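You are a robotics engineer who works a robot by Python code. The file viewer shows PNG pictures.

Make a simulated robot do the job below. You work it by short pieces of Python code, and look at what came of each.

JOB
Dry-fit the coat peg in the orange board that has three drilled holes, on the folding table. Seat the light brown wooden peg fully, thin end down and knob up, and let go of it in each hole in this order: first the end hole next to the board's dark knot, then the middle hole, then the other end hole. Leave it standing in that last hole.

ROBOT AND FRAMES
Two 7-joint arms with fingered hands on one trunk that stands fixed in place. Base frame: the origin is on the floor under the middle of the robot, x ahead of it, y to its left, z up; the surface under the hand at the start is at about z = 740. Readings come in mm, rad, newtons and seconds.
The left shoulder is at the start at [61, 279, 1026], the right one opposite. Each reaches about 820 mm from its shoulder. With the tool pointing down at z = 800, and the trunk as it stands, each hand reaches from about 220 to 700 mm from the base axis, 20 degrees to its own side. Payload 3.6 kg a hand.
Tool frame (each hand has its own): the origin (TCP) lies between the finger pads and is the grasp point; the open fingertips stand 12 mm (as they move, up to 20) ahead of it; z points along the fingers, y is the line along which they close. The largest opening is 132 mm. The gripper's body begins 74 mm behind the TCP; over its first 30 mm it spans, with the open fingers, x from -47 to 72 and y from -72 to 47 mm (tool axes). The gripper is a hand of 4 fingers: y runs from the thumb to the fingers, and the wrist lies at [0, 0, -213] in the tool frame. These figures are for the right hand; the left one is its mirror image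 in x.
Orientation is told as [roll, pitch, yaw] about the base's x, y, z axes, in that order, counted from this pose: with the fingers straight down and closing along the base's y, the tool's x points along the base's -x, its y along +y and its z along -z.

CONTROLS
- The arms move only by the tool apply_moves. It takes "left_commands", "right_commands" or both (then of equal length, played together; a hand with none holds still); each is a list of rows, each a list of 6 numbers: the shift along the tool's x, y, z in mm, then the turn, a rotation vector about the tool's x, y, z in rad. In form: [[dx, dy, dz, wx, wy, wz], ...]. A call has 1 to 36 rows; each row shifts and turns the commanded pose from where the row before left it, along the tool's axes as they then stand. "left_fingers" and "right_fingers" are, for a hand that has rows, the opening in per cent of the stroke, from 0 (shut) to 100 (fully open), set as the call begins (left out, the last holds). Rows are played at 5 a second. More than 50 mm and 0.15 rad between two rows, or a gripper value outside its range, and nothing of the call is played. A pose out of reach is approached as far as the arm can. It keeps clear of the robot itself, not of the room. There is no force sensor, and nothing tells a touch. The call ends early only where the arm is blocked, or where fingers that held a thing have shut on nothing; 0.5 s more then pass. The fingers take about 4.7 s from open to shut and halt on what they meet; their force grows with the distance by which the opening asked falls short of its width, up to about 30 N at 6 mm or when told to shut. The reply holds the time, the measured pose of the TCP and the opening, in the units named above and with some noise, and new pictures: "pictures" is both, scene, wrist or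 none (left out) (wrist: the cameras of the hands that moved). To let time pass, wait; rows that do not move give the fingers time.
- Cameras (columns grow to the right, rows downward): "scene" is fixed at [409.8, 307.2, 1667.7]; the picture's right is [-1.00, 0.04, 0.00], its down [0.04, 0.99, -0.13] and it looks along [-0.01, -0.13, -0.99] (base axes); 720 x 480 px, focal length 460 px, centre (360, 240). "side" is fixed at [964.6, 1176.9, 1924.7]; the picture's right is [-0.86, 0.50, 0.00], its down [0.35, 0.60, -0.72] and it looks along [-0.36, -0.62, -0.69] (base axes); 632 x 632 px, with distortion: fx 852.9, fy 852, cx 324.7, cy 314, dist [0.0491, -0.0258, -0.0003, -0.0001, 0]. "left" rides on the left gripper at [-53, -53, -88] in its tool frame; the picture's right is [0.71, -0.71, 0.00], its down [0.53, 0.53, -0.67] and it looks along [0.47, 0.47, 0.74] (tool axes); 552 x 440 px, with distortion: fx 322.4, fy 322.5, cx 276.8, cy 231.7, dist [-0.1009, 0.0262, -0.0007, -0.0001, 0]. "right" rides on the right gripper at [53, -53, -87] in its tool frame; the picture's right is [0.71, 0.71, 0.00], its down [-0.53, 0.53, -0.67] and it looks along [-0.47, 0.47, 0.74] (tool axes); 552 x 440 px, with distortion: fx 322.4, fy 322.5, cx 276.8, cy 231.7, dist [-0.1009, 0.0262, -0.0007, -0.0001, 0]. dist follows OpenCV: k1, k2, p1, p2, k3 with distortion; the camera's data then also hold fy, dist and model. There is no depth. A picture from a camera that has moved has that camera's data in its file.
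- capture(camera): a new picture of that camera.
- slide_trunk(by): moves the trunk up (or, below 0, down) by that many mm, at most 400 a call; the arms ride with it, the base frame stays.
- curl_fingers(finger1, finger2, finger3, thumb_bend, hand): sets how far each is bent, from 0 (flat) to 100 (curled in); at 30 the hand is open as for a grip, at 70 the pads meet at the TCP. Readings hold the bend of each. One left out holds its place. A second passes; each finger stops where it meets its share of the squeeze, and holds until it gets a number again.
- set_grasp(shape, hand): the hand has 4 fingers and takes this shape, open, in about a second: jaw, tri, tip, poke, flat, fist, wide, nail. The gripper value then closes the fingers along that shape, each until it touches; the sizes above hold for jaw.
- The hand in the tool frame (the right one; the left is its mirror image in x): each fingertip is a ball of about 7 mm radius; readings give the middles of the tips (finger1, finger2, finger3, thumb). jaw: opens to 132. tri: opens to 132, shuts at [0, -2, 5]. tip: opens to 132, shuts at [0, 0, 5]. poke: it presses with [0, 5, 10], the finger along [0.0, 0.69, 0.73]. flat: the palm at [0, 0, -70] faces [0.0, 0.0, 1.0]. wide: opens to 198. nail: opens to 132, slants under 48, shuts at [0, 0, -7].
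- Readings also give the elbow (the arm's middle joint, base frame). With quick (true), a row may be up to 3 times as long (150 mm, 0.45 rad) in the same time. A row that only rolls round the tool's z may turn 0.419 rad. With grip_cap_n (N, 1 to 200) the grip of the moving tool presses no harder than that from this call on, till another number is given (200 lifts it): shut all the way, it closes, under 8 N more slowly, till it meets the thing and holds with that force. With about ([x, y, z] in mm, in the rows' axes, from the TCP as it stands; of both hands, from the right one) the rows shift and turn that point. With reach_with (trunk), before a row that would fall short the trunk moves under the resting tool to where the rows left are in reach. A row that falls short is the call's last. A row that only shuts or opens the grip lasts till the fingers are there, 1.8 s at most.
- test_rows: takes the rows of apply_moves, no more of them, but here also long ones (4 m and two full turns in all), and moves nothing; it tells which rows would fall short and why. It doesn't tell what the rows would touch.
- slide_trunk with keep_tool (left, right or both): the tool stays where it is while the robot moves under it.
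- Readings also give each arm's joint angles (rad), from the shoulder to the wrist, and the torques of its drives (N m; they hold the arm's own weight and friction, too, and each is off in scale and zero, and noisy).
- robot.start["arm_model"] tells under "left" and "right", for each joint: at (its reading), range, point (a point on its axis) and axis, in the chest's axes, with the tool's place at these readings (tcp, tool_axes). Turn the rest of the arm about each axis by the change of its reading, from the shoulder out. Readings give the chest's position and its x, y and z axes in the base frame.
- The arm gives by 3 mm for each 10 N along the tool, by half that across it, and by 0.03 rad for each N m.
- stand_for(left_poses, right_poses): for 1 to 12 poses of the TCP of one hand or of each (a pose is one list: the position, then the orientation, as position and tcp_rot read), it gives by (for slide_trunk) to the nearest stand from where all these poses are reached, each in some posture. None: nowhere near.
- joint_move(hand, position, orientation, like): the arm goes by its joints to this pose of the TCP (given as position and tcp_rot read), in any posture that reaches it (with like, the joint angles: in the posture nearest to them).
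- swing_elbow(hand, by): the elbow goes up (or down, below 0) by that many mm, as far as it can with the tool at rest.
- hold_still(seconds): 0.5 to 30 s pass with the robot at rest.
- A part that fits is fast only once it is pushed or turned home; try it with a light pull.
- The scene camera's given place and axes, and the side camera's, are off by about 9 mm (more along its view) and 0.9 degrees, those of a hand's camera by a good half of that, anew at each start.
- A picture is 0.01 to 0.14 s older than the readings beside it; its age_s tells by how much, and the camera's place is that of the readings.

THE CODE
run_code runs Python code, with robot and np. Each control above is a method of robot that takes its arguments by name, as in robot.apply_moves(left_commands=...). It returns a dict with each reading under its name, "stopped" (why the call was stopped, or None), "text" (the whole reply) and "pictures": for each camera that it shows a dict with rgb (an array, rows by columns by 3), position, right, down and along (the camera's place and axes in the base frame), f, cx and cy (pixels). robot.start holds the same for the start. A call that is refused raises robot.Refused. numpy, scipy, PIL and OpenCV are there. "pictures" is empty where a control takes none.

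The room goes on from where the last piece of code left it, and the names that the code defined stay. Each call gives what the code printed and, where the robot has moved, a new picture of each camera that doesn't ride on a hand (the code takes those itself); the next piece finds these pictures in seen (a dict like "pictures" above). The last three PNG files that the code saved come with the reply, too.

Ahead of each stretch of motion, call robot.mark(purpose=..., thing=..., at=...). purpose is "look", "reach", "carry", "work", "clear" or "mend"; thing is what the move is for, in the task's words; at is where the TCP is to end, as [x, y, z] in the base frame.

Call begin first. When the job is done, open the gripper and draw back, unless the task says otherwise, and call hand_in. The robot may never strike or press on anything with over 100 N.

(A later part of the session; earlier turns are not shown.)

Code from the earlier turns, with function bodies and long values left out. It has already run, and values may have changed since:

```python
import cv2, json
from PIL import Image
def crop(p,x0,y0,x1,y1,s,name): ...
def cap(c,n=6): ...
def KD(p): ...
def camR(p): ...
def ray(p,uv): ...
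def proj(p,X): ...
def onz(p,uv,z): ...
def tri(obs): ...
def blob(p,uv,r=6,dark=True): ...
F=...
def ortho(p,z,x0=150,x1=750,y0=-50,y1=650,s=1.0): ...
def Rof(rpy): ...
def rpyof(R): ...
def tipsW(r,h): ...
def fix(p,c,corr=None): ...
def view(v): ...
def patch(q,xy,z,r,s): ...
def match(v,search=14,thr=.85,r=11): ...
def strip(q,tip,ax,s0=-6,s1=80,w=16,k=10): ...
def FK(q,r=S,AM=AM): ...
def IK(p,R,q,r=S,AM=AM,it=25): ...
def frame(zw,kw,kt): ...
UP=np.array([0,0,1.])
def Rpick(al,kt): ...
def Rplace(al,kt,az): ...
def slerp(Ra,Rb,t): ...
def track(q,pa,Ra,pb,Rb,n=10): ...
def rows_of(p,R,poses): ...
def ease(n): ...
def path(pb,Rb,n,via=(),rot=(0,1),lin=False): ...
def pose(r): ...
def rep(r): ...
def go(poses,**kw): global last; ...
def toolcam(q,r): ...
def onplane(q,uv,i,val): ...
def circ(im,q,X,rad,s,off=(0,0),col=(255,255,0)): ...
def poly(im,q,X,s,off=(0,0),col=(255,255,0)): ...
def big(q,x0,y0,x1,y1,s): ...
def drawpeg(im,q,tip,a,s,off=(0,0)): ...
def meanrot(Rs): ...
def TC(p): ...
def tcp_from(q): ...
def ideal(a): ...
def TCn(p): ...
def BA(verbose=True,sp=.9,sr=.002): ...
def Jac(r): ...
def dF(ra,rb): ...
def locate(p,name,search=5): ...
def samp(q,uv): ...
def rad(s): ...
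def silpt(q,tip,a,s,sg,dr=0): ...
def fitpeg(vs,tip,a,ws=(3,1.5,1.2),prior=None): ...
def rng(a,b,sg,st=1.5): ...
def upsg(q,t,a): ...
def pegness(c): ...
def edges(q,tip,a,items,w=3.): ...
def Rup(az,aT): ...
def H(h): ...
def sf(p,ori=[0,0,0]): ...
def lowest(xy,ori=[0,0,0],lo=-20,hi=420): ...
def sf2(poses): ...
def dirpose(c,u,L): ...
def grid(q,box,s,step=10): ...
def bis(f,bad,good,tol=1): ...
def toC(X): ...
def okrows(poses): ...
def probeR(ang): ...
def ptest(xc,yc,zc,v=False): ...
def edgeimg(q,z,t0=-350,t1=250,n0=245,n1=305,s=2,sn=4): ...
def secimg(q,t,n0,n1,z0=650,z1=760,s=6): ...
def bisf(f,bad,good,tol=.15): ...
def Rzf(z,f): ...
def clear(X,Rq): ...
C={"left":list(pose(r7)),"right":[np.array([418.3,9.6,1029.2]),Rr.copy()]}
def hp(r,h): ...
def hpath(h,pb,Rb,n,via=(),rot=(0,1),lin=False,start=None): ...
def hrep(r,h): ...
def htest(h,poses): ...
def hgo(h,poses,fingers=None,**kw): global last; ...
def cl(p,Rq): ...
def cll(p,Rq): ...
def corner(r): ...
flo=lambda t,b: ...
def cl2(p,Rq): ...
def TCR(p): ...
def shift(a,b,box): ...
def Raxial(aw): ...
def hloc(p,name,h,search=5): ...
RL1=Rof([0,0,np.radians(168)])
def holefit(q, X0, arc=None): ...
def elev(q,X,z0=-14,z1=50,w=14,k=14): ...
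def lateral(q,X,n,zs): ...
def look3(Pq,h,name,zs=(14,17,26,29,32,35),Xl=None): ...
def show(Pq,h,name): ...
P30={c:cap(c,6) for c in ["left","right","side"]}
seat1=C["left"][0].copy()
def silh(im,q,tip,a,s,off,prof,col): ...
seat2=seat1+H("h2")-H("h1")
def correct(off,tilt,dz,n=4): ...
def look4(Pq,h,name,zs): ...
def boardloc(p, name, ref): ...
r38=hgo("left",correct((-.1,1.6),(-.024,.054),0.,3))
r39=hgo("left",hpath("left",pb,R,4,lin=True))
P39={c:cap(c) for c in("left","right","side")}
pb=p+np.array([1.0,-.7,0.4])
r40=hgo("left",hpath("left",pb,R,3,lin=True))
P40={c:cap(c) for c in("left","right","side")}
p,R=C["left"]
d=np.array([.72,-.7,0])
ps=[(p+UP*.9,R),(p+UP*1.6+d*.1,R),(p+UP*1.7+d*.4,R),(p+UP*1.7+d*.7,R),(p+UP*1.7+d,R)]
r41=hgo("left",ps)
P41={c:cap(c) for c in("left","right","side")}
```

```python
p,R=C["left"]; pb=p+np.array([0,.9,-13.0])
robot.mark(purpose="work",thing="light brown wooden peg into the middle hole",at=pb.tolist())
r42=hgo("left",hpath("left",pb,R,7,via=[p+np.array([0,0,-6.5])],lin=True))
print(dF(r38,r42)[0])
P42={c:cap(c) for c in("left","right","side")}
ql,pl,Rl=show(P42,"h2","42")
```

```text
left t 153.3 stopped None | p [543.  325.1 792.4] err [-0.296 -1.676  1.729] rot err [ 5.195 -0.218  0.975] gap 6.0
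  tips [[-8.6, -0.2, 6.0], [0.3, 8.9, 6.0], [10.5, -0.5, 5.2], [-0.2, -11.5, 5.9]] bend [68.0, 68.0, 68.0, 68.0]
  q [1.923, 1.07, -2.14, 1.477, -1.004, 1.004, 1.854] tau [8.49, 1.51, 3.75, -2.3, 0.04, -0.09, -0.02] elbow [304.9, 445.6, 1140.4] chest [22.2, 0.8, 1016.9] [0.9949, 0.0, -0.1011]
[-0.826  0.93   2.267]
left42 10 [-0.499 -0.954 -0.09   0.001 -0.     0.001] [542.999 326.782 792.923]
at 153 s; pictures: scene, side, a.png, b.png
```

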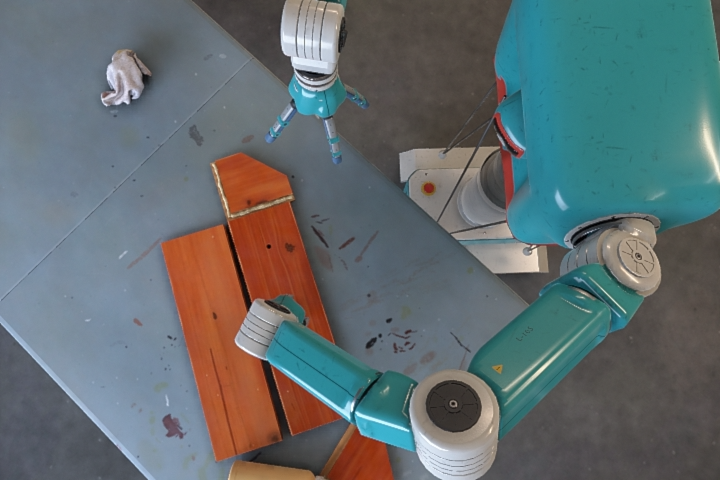

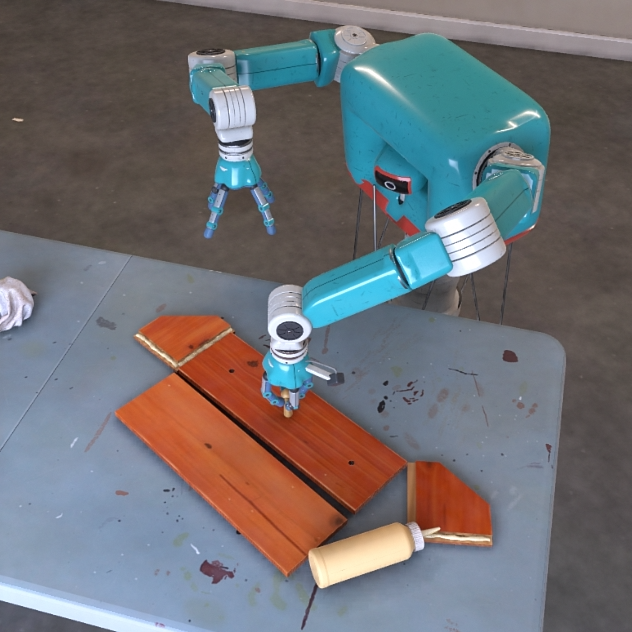

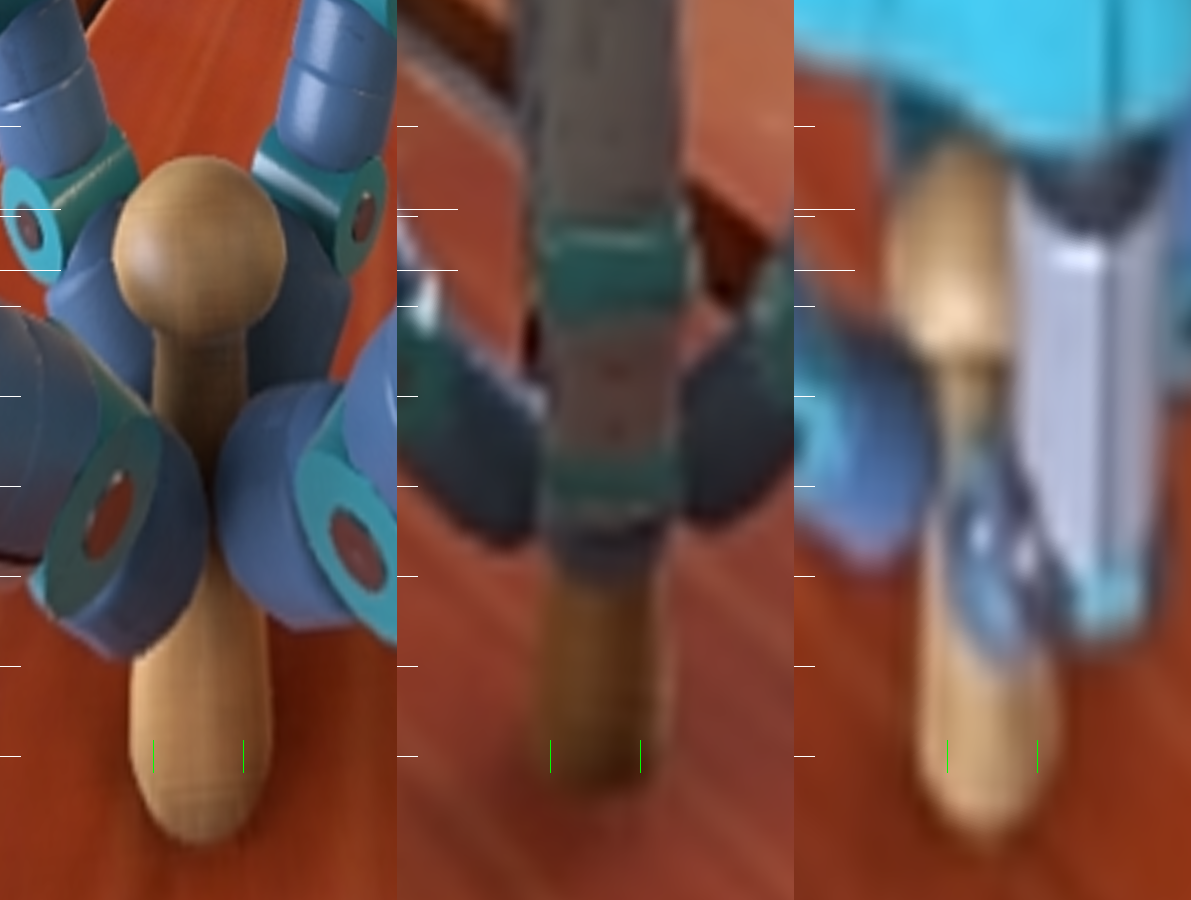

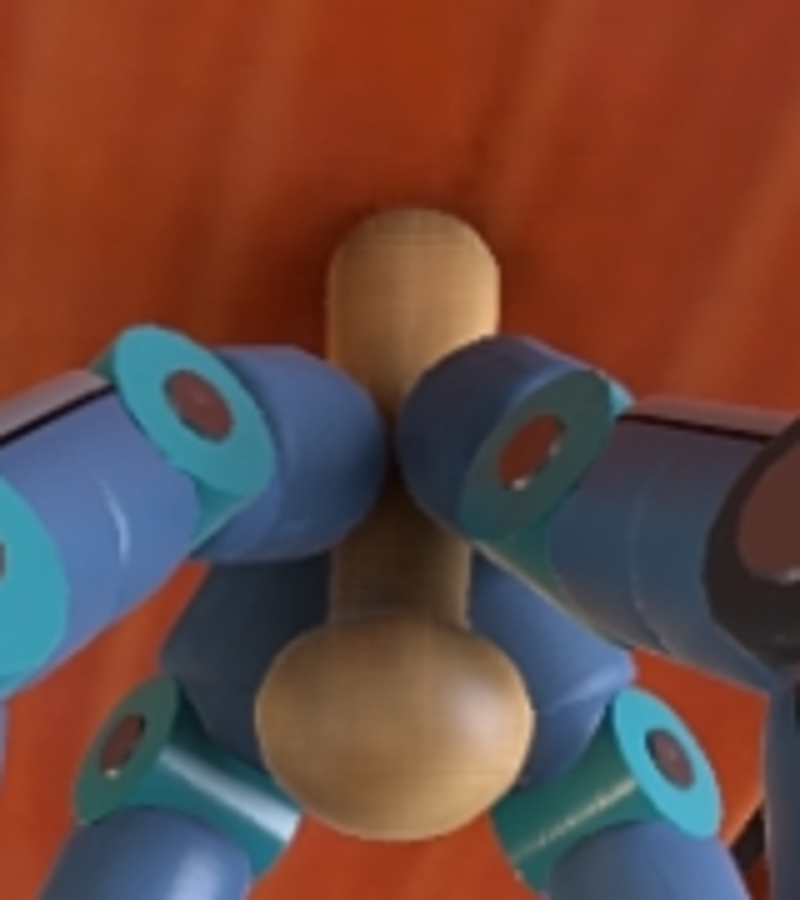

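```python
import re
names=sorted([k for k in globals() if re.fullmatch(r"P\d+",k)],key=lambda s:int(s[1:]))
for k in names:
    n=int(k[1:]); r=globals().get("r%d"%n)
    if n>=24 and isinstance(r,dict): print(k,list(globals()[k].keys())[:4],r.get("clock"),r.get("left_position"),r.get("left_finger_gap"),r.get("left_tcp_rot"))
print(ql["position"]-H("h2"))
```

```text
P24 ['scene', 'side', 'left', 'right'] 116.5 [452.6, 150.0, 822.3] 50.7 [1.536, -0.787, -2.768]
P25 ['left', 'right'] 120.3 [452.6, 150.3, 822.5] 8.4 [1.536, -0.787, -2.768]
P26 ['left', 'right'] 121.6 [452.4, 150.4, 822.4] 8.4 [1.536, -0.787, -2.768]
P27 ['scene', 'side', 'left', 'right'] 128.4 [585.6, 184.6, 816.4] 8.5 [0.001, 0.002, 2.935]
P28 ['left', 'right', 'side'] 129.8 [587.3, 186.1, 802.3] 8.3 [0.001, 0.002, 2.935]
P29 ['left', 'right', 'side'] 130.8 [586.3, 185.1, 794.4] 8.4 [0.001, 0.003, 2.937]
P30 ['left', 'right', 'side'] 134.0 [586.0, 185.0, 794.0] 48.3 [0.003, 0.002, 2.935]
P32 ['left', 'right', 'side'] 138.6 [585.1, 186.3, 801.2] 6.7 [0.001, 0.0, 2.937]
P33 ['scene', 'side', 'left', 'right'] 141.7 [543.7, 325.9, 816.0] 6.7 [0.003, 0.002, 2.937]
P34 ['left', 'right', 'side'] 142.7 [542.6, 327.8, 809.5] 6.7 [-0.003, -0.039, 2.934]
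P35 ['left', 'right', 'side'] 144.6 [545.0, 324.6, 802.5] 7.3 [-0.001, -0.027, 2.934]
P36 ['left', 'right', 'side', 'scene'] 145.8 [544.3, 327.8, 807.1] 7.1 [-0.002, -0.037, 2.935]
P37 ['left', 'right', 'side'] 146.6 [542.5, 326.6, 807.6] 6.8 [0.015, -0.01, 2.935]
P38 ['left', 'right', 'side'] 147.5 [542.6, 326.8, 806.5] 6.8 [0.061, 0.02, 2.931]
P39 ['left', 'right', 'side'] 148.8 [541.6, 326.5, 804.1] 6.8 [0.061, 0.022, 2.933]
P40 ['left', 'right', 'side'] 149.9 [541.7, 326.0, 804.6] 6.5 [0.061, 0.022, 2.933]
P41 ['left', 'right', 'side'] 151.4 [544.2, 325.0, 804.4] 7.1 [0.06, 0.022, 2.935]
P42 ['left', 'right', 'side'] 153.3 [543.0, 325.1, 792.4] 6.0 [0.059, 0.024, 2.933]
[-42.092  73.039 129.13 ]
at 153 s; pictures: none, as the robot has not moved
```

```python
def cmp(items,cams=("left","right","side")):
    ims=[]
    for c in cams:
        for Pq,h,nm in items:
            q=hloc(Pq["left"],"left"+nm,"left")[0] if c=="left" else (hloc(Pq["right"],"right"+nm,"right")[0] if c=="right" else fix(Pq["side"],"side"))
            print(c,nm,(q["position"]-H(h)).round(1))
            im,n=elev(q,H(h),-16,84,11,9)
            for z in list(range(-10,80,10)): cv2.line(im,(0,int((84-z)*9)),(14,int((84-z)*9)),(255,255,255),1)
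            ims.append(im)
    Image.fromarray(np.hstack(ims)).save("a.png")
cmp([(P30,"h1","30"),(P42,"h2","42")])
```

```text
left30 9 [-0.197 -1.172 -1.079 -0.    -0.001  0.001] [585.5   186.336 795.043]
left 30 [-40.8  68.5 136. ]
left42 10 [-0.499 -0.954 -0.09   0.001 -0.     0.001] [542.999 326.782 792.923]
left 42 [-42.1  73.  129.1]
right30 24 [ 0.108 -0.91  -0.447  0.001 -0.001 -0.001] [464.059   3.081 937.121]
right 30 [-155.4 -272.7  272.7]
right42 24 [-0.126  0.214  0.129  0.    -0.001 -0.   ] [463.982   2.415 936.995]
right 42 [-113.4 -414.7  272.4]
side 30 [ 384.1  989.  1167.8]
side 42 [ 426.3  847.6 1167.8]
at 153 s; pictures: a.png
```

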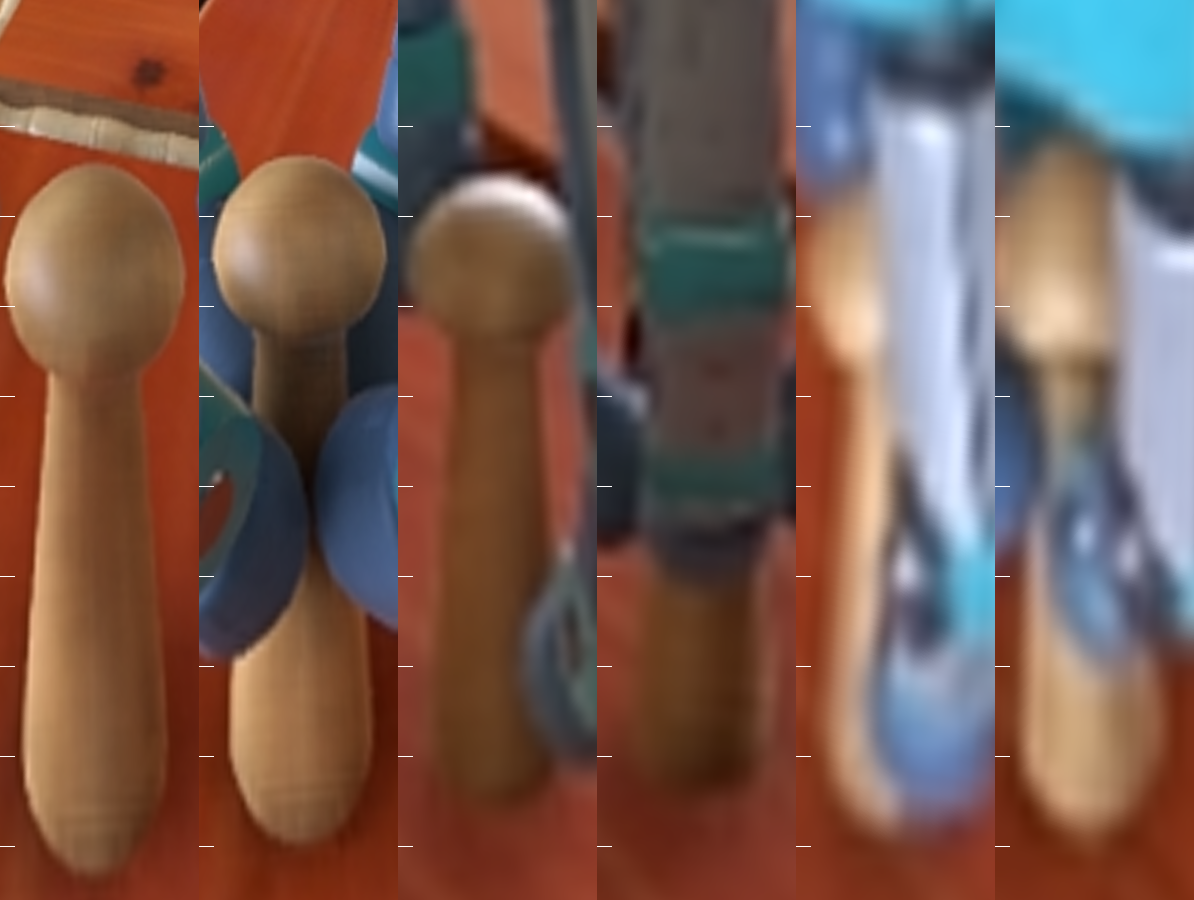

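```python
p,R=C["left"]; pb=p+np.array([-.2,.6,-2.0])
robot.mark(purpose="work",thing="light brown wooden peg into the middle hole",at=pb.tolist())
r43=hgo("left",hpath("left",pb,R,2,lin=True))
print(dF(r38,r43)[0])
P43={c:cap(c) for c in("left","right","side")}
cmp([(P42,"h2","42"),(P43,"h2","43")])
```

```text
left t 154.2 stopped None | p [543.3 327.3 793.4] err [ 0.204 -0.076  4.729] rot err [ 4.777 -2.179 -1.02 ] gap 5.9
  tips [[-8.6, -0.2, 6.0], [0.4, 7.7, 5.9], [10.1, 0.2, 5.4], [-0.2, -11.5, 5.9]] bend [68.0, 69.0, 68.0, 68.0]
  q [1.922, 1.07, -2.14, 1.477, -1.004, 1.002, 1.85] tau [7.69, 1.88, 2.97, -1.89, -0.05, -0.18, 0.01] elbow [302.6, 444.8, 1138.7] chest [22.0, -0.1, 1016.1] [0.9949, 0.0, -0.1008]
[-0.034  0.036  3.35 ]
left42 10 [-0.499 -0.954 -0.09   0.001 -0.     0.001] [542.999 326.782 792.923]
left 42 [-42.1  73.  129.1]
left43 10 [ 0.048 -0.856 -0.153  0.001  0.001 -0.   ] [542.904 327.427 792.565]
left 43 [-42.2  73.7 128.7]
right42 24 [-0.126  0.214  0.129  0.    -0.001 -0.   ] [463.982   2.415 936.995]
right 42 [-113.4 -414.7  272.4]
right43 24 [-0.117  0.24   0.197  0.    -0.001 -0.   ] [463.723   2.291 936.991]
right 43 [-113.7 -414.9  272.4]
side 42 [ 426.3  847.6 1167.8]
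side 43 [ 426.3  847.6 1167.8]
at 154 s; pictures: scene, side, a.png
```

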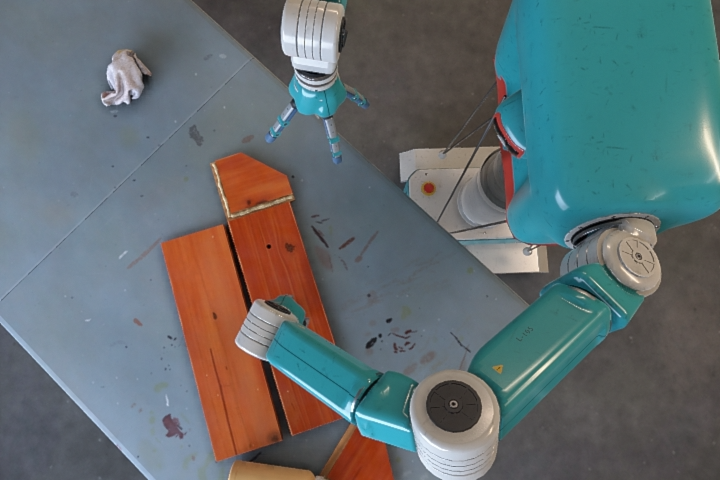

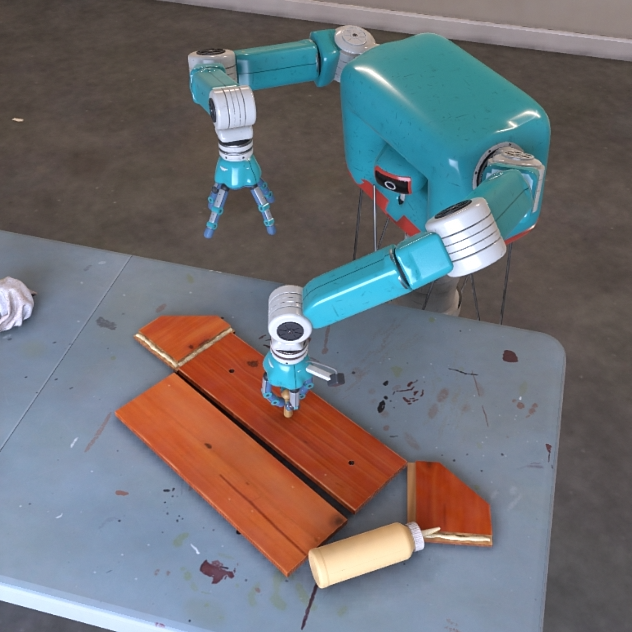

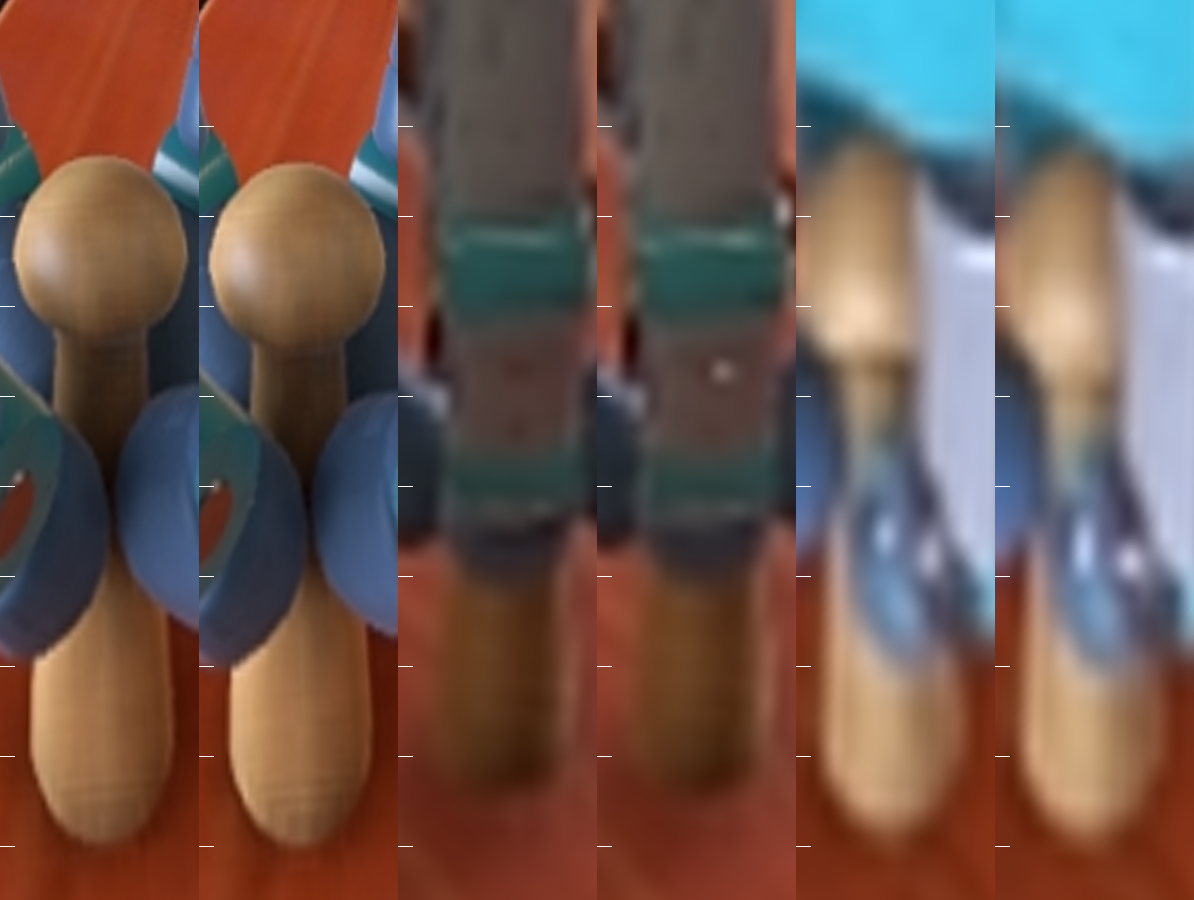

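```python
p,R=C["left"]; p1=p+UP*3.6
ps=[(p+UP*1.4,R),(p+UP*2.8,R),(p1,R)]+hpath("left",seat2,RL1,5,start=(p1,R))
print(seat2)
robot.mark(purpose="clear",thing="light brown wooden peg in the middle hole",at=seat2.tolist())
r44=hgo("left",ps,fingers=36)
r44=robot.hold_still(seconds=1.5); hrep(r44,"left")
P44={c:cap(c) for c in("left","right","side")}
cmp([(P30,"h1","30"),(P44,"h2","44")])
Image.fromarray(P44["left"]["rgb"]).resize((1104,880)).save("b.png")
```

```text
[543.878 327.095 794.501]
left t 156.2 stopped None | p [543.5 326.8 794.9] err [-0.378 -0.295  0.399] rot err [ 1.332 -3.35  -0.15 ] gap 49.1
  tips [[-30.1, 0.0, 4.8], [0.6, 30.7, 4.3], [31.3, 0.1, 4.9], [-0.2, -30.9, 5.3]] bend [56.0, 56.0, 56.0, 55.0]
  q [1.95, 1.035, -2.164, 1.475, -1.037, 1.031, 1.899] tau [9.68, 1.86, 3.71, -2.57, -0.11, 0.09, 0.07] elbow [311.2, 433.5, 1143.5] chest [22.2, 0.7, 1016.3] [0.9948, 0.0, -0.1015]
left t 157.7 stopped None | p [543.4 327.  794.7] err [-0.478 -0.095  0.199] rot err [ 1.332 -3.35  -0.15 ] gap 49.1
  tips [[-30.1, 0.0, 4.8], [0.6, 30.7, 4.3], [31.3, 0.1, 4.9], [-0.2, -30.9, 5.3]] bend [56.0, 56.0, 56.0, 55.0]
  q [1.95, 1.035, -2.164, 1.475, -1.037, 1.031, 1.899] tau [9.55, 2.13, 4.02, -2.86, -0.07, 0.07, 0.01] elbow [311.2, 433.5, 1143.5] chest [22.2, 0.7, 1016.3] [0.9948, 0.0, -0.1015]
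left30 9 [-0.197 -1.172 -1.079 -0.    -0.001  0.001] [585.5   186.336 795.043]
left 30 [-40.8  68.5 136. ]
left44 3 [ 0.162 -2.053 -1.293  0.001  0.001 -0.   ] [543.534 327.429 795.86 ]
left 44 [-40.6  67.9 137.1]
right30 24 [ 0.108 -0.91  -0.447  0.001 -0.001 -0.001] [464.059   3.081 937.121]
right 30 [-155.4 -272.7  272.7]
right44 24 [-0.241  0.235  0.105  0.    -0.001 -0.   ] [464.25    2.463 936.907]
right 44 [-113.1 -414.7  272.4]
side 30 [ 384.1  989.  1167.8]
side 44 [ 426.3  847.6 1167.8]
at 158 s; pictures: scene, side, a.png, b.png
```

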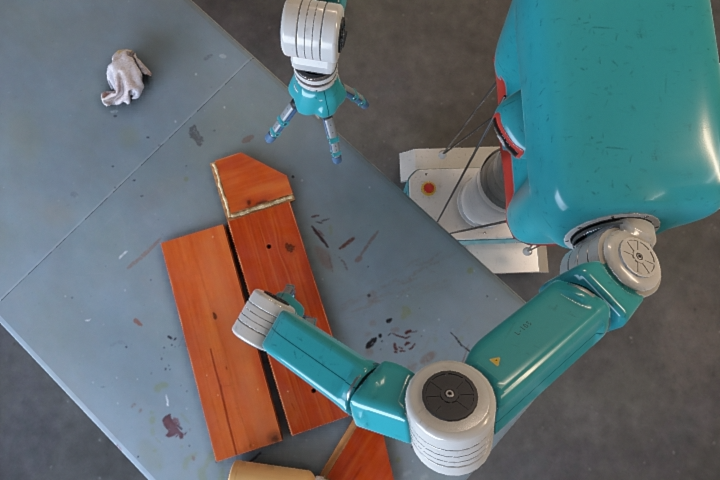

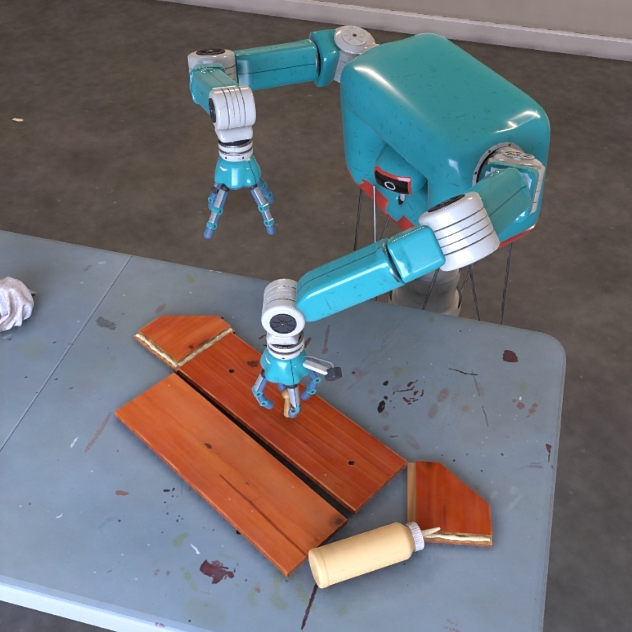

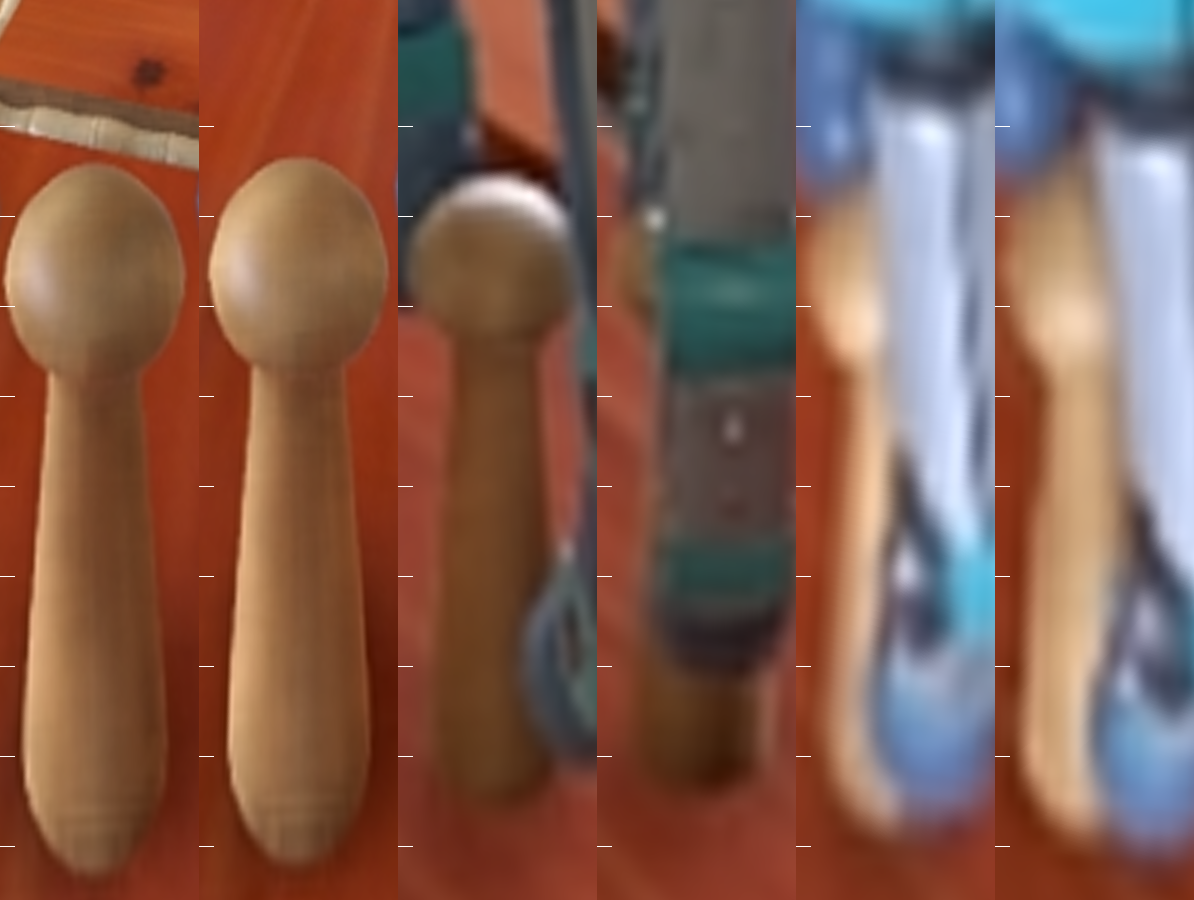

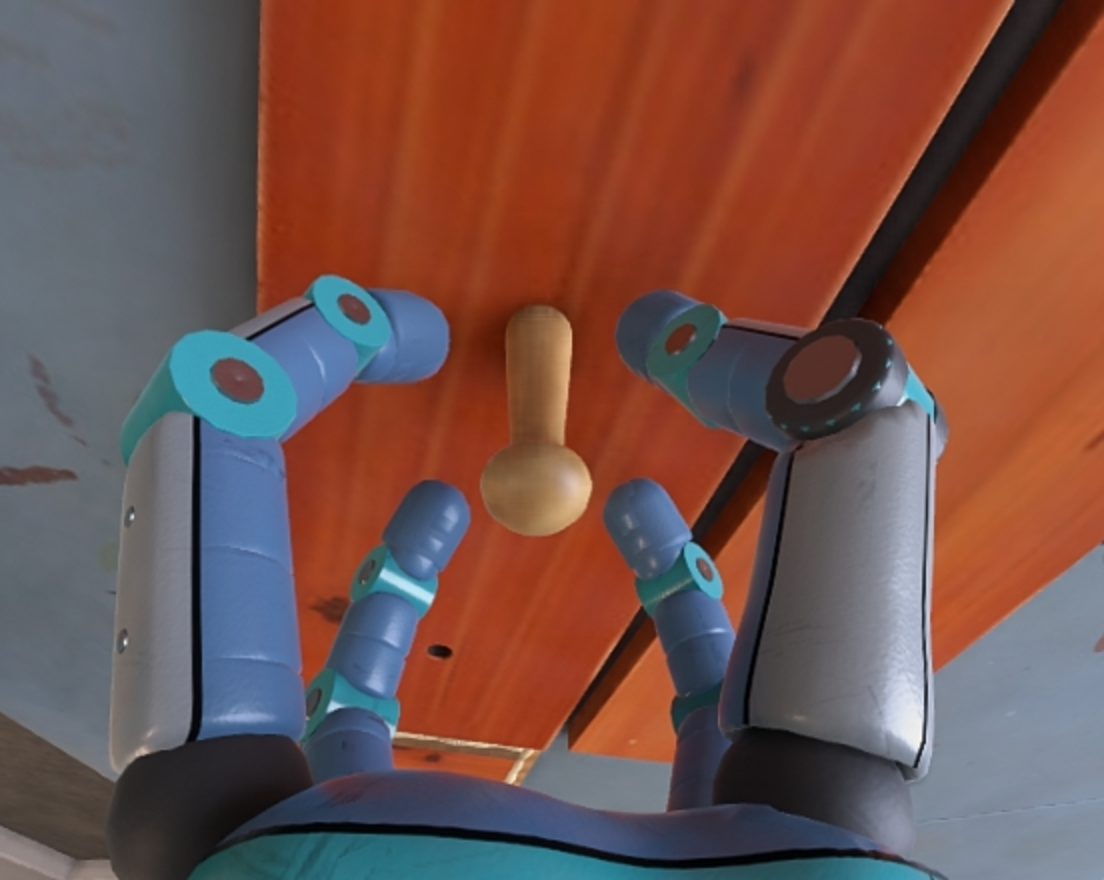

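```python
a=P30["left"]["rgb"][140:280,220:320]; b=P44["left"]["rgb"][140:280,220:320]
im=cv2.resize(np.hstack([a,b]),None,fx=6,fy=6,interpolation=cv2.INTER_CUBIC)
Image.fromarray(im).save("a.png")
for nm,x in(("h1",a),("h2",b)):
    big=cv2.resize(x,None,fx=6,fy=6,interpolation=cv2.INTER_CUBIC).astype(float)
    m=(big[...,1]/(big[...,0]+1)>.55)&(big[...,2]<big[...,0]*.8)
    from scipy import ndimage as ndi
    lab,n=ndi.label(m); m=lab==lab[600,290]
    ys=np.where(m.any(1))[0]; w=m.sum(1)
    print(nm,"top/bottom",ys[0]/6,ys[-1]/6,"len",(ys[-1]-ys[0])/6,"knob w",w.max()/6,"base w",w[:350].max()/6)
for h in("h1","h3"):
    print(h,[np.round(np.array(blob(seen[c],F[h][c]))-np.array(F[h][c]),2) for c in("side",)])
```

```text
h1 top/bottom 12.5 129.33333333333334 len 116.83333333333333 knob w 56.833333333333336 base w 31.166666666666668
h2 top/bottom 12.833333333333334 128.0 len 115.16666666666667 knob w 56.5 base w 31.333333333333332
h1 [array([0.1 , 0.01])]
h3 [array([ 0.05, -0.04])]
at 158 s; pictures: a.png
```

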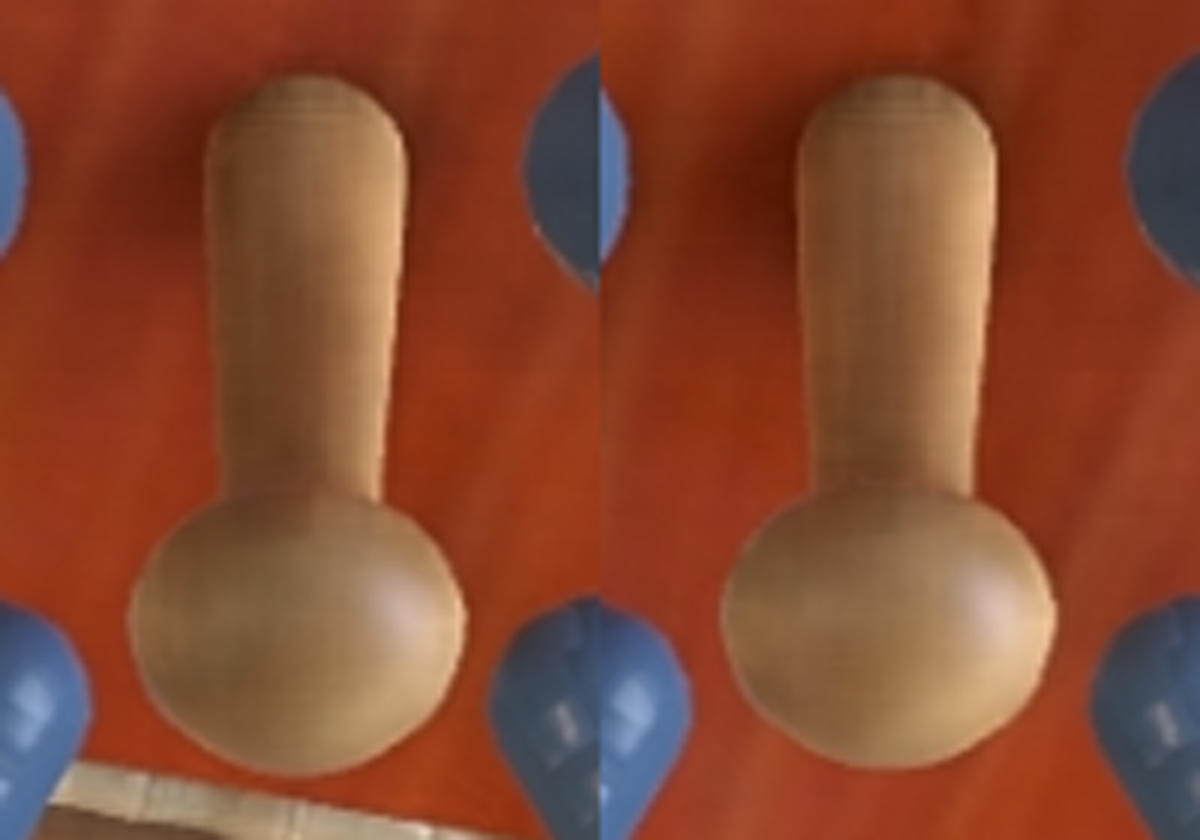

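```python
p,R=C["left"]
robot.mark(purpose="reach",thing="light brown wooden peg in the middle hole",at=p.tolist())
r45=hgo("left",[(p,R)]*8,fingers=0,grip_cap_n=8)
P45={c:cap(c) for c in("left",)}
crop(P45["left"],190,110,350,290,5,"b.png")
print(dF(r44,r45)[0])
seat3=seat1+H("h3")-H("h1"); hov3=seat3+UP*22
up=hpath("left",p+UP*18,R,4,lin=True)
ps3=up+hpath("left",hov3,RL1,14,via=[p+UP*42,hov3+UP*20],start=up[-1])
print(htest("left",ps3))
```

```text
left t 161.3 stopped None | p [543.4 327.  794.7] err [-0.478 -0.095  0.199] rot err [ 1.332 -3.35  -0.15 ] gap 6.2
  tips [[-9.7, 0.1, 5.6], [-0.1, 9.6, 5.5], [9.7, -0.5, 5.9], [-0.2, -10.1, 5.0]] bend [68.0, 69.0, 68.0, 68.0]
  q [1.95, 1.035, -2.164, 1.475, -1.037, 1.031, 1.899] tau [9.69, 2.4, 4.07, -2.69, -0.06, 0.05, 0.04] elbow [311.2, 433.5, 1143.5] chest [22.2, 0.8, 1016.3] [0.9948, 0.0, -0.1015]
[ 0.634 -0.171 -0.717]
every row is in reach
at 161 s; pictures: scene, side, b.png
```

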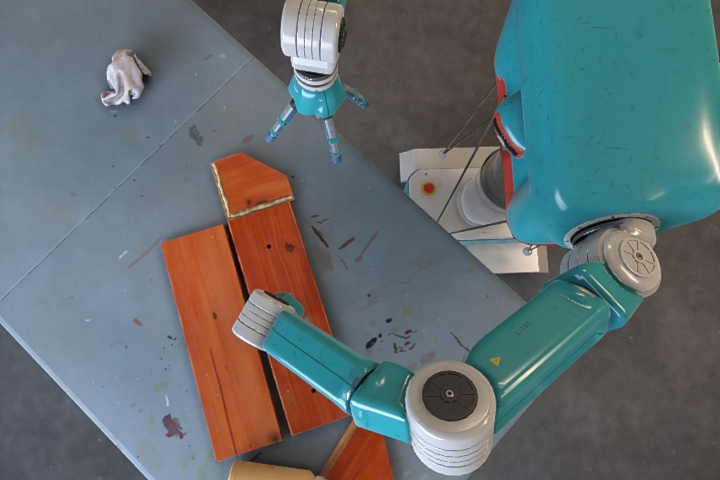

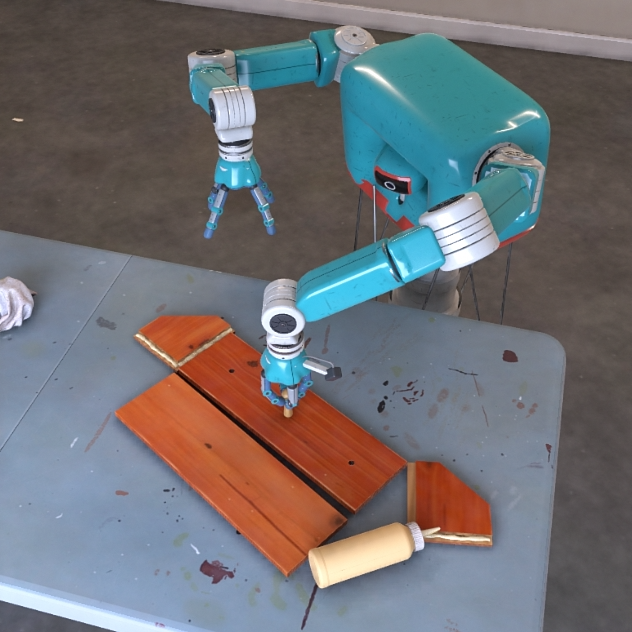

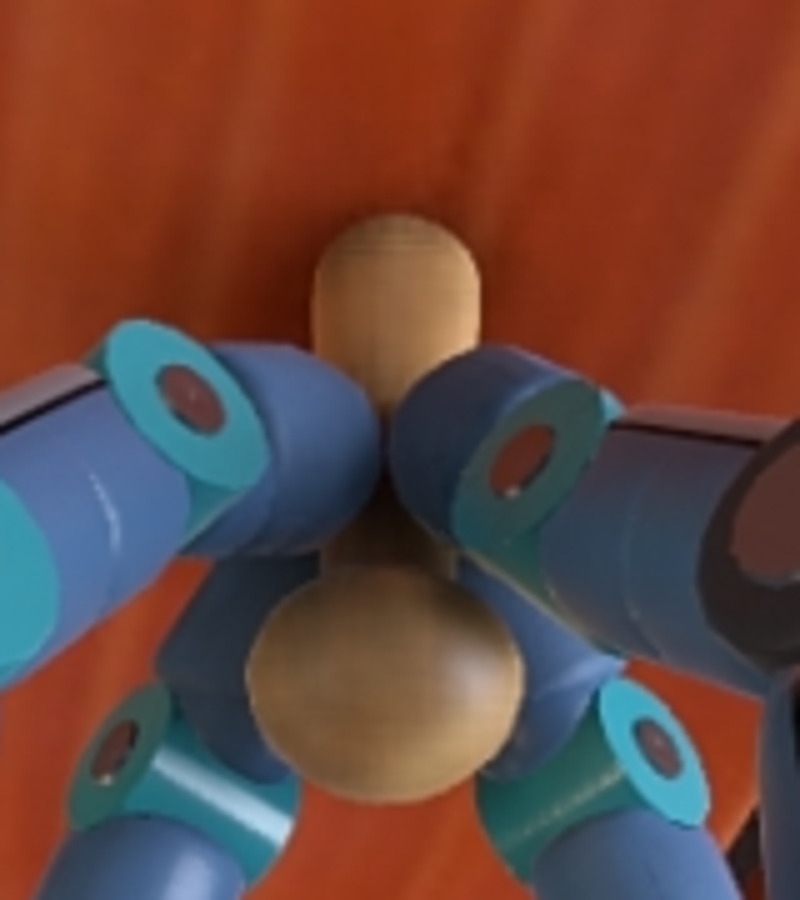

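```python
p,R=C["left"]
up=[(p+UP*z,R) for z in(2,5,9,13.5,19)]
ps3=up+hpath("left",hov3,RL1,13,via=[p+UP*42,hov3+UP*20],start=up[-1])
robot.mark(purpose="carry",thing="light brown wooden peg to the other end hole",at=hov3.tolist())
r46=hgo("left",ps3)
P46={c:cap(c) for c in("left","right","side")}
Q,res=look3(P46,"h3","46")
crop(P46["left"],190,110,350,290,5,"b.png")
print([np.round(np.array(blob(P46["side"],F[h]["side"]))-np.array(F[h]["side"]),2) for h in("h1","h2")])
```

```text
left t 165.4 stopped None | p [502.1 468.2 818.3] err [ 0.444 -1.334  1.799] rot err [ 1.332 -3.35  -0.15 ] gap 6.1
  tips [[-9.7, 0.1, 5.6], [-0.1, 9.6, 5.5], [9.6, 0.9, 6.7], [0.5, -11.1, 5.3]] bend [68.0, 69.0, 68.0, 68.0]
  q [1.93, 1.384, -2.155, 1.501, -1.114, 1.134, 1.632] tau [8.03, 1.15, 4.21, -2.15, -0.14, 0.01, -0.01] elbow [238.6, 516.0, 1142.3] chest [21.8, -0.1, 1014.5] [0.9947, 0.0, -0.1023]
left46 15 [-0.092 -0.729  0.392 -0.    -0.001  0.001] [502.127 470.271 817.028]
right46 24 [-0.207  0.26   0.22   0.    -0.001 -0.   ] [464.282   2.451 936.839]
left hole off [ 0.059 -0.026] r 5.23 n [-0.864 -0.503] lat [-0.9  -0.97 -0.6  -0.55 -0.5   0.63] w [ 9.8 12.6 15.7 15.6 15.1 26.8]
right hole off [0.078 0.045] r 4.76 n [ 0.992 -0.126] lat [  nan -4.97  1.58 -2.52 -3.07 -1.17] w [ nan 13.4 16.2 23.  21.9 25.7]
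side hole off [-0.1   -0.071] r 4.89 n [-0.833  0.553] lat [-1.2  -1.22 -1.02 -0.95 -0.85  3.05] w [ 9.3 12.2 15.3 14.6 14.4 21.9]
[array([0.09, 0.01]), array([-0.03,  0.02])]
at 165 s; pictures: scene, side, a.png, b.png
```

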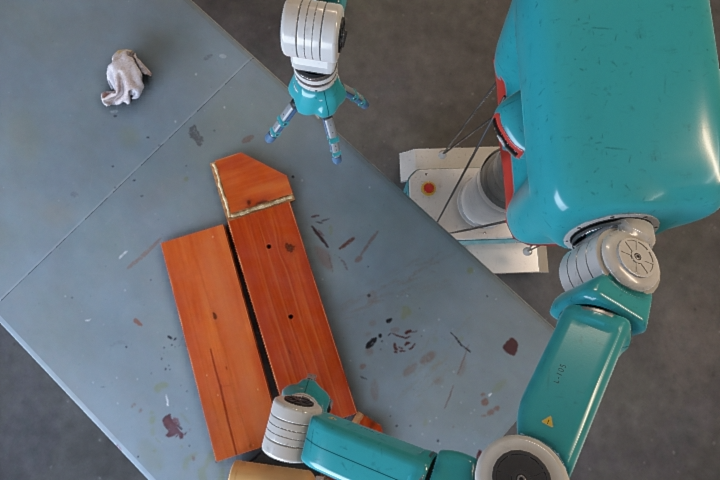

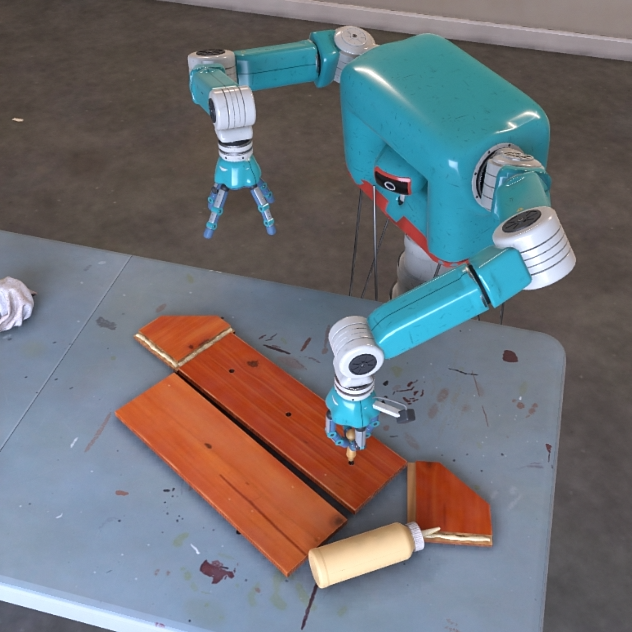

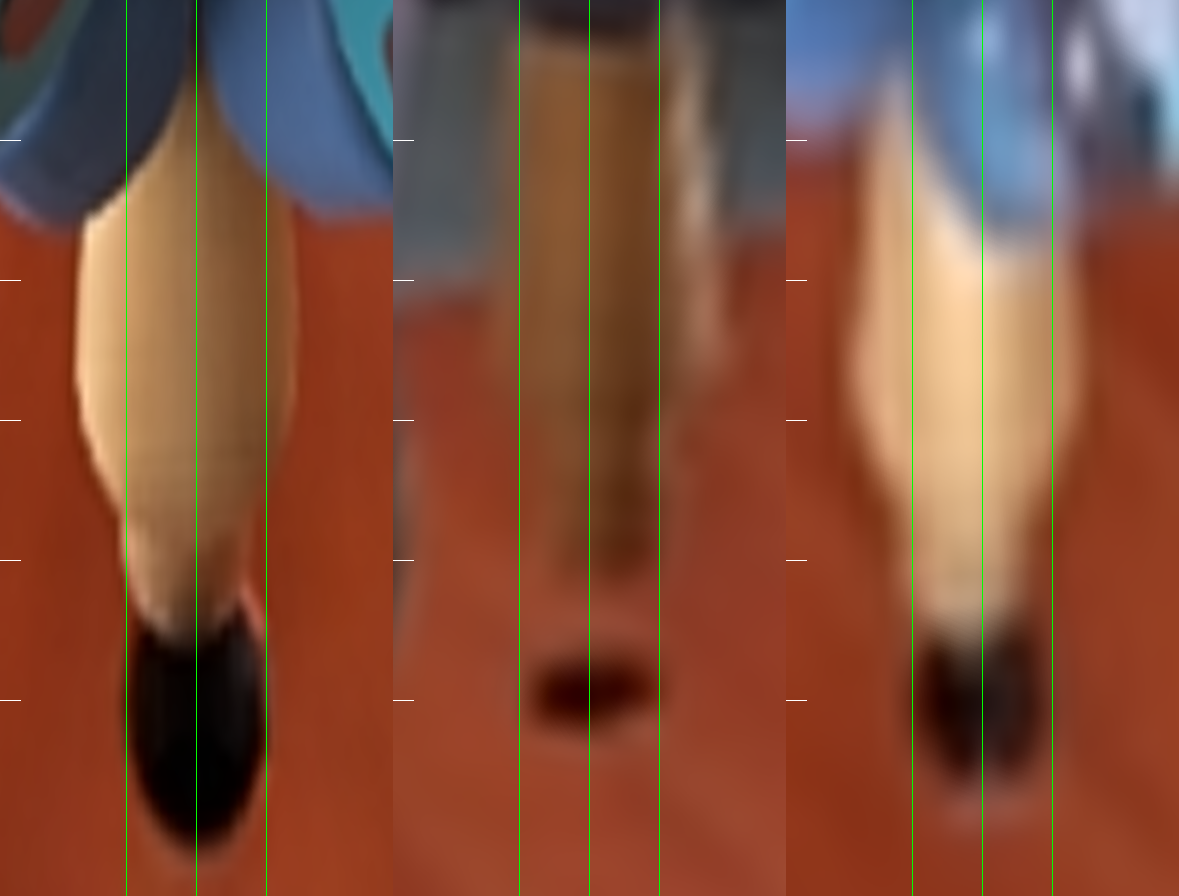

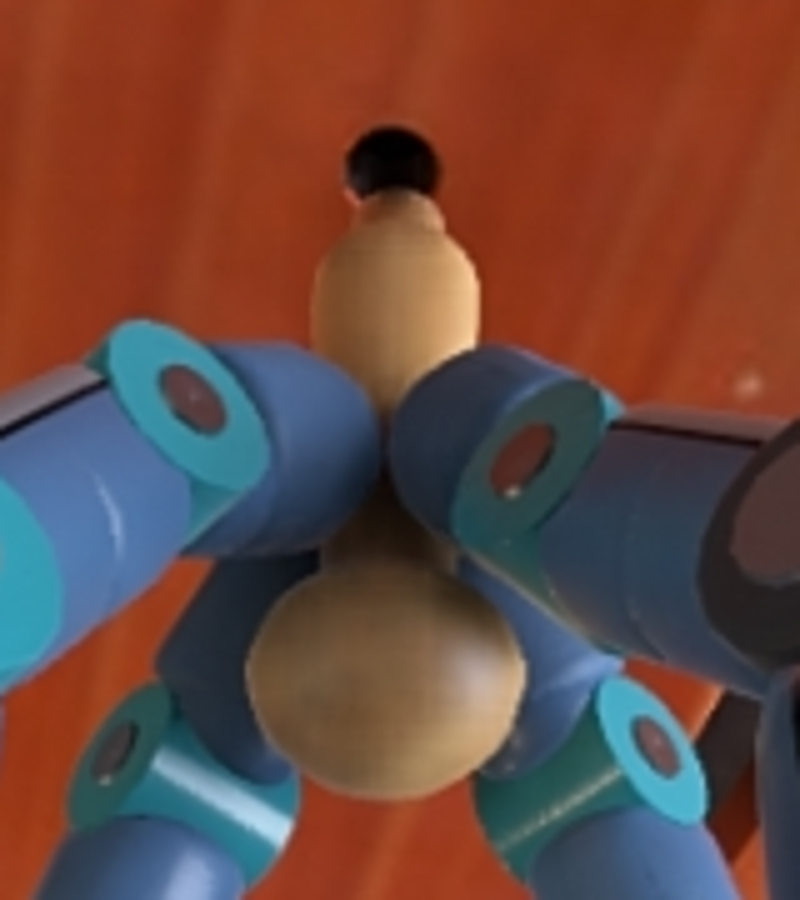

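```python
HO=[0.059,-0.026]
ps=correct((1.2,-.25),(0,0),-8.4,4)
robot.mark(purpose="carry",thing="light brown wooden peg to the other end hole",at=ps[-1][0].tolist())
r47=hgo("left",ps)
P47={c:cap(c) for c in("left","right","side")}
look4(P47,"h3","47",(4,7,10,17,20,23))
```

```text
left t 166.7 stopped None | p [499.  469.2 809.1] err [-1.456 -0.584  0.999] rot err [ 1.54  -2.372 -0.151] gap 6.2
  tips [[-9.7, 0.1, 5.6], [-0.1, 9.6, 5.5], [9.6, 0.9, 6.7], [0.1, -9.8, 5.1]] bend [68.0, 69.0, 68.0, 68.0]
  q [1.915, 1.384, -2.157, 1.508, -1.121, 1.115, 1.637] tau [7.88, 1.32, 4.37, -2.33, -0.06, 0.01, -0.01] elbow [235.1, 514.1, 1140.0] chest [21.7, -0.1, 1014.5] [0.9948, 0.0, -0.1023]
left47 15 [ 0.327 -1.134 -0.337  0.    -0.     0.   ] [499.847 470.692 808.574]
left hole [-0.153  0.135] 5.206766342463772
left n [-0.853 -0.522] lat [0.8  1.   1.2  1.2  1.18 3.83] w [11.  13.7 15.5 16.  15.6 20.4]
right n [ 0.992 -0.126] lat [  nan   nan   nan -2.22 -2.2   0.13] w [ nan  nan  nan 18.9 18.9 14. ]
side n [-0.833  0.553] lat [0.53 0.73 0.7  1.1  1.08 1.08] w [ 8.2  9.3 12.2 14.7 14.7 14.7]
at 167 s; pictures: scene, side, a.png, b.png
```

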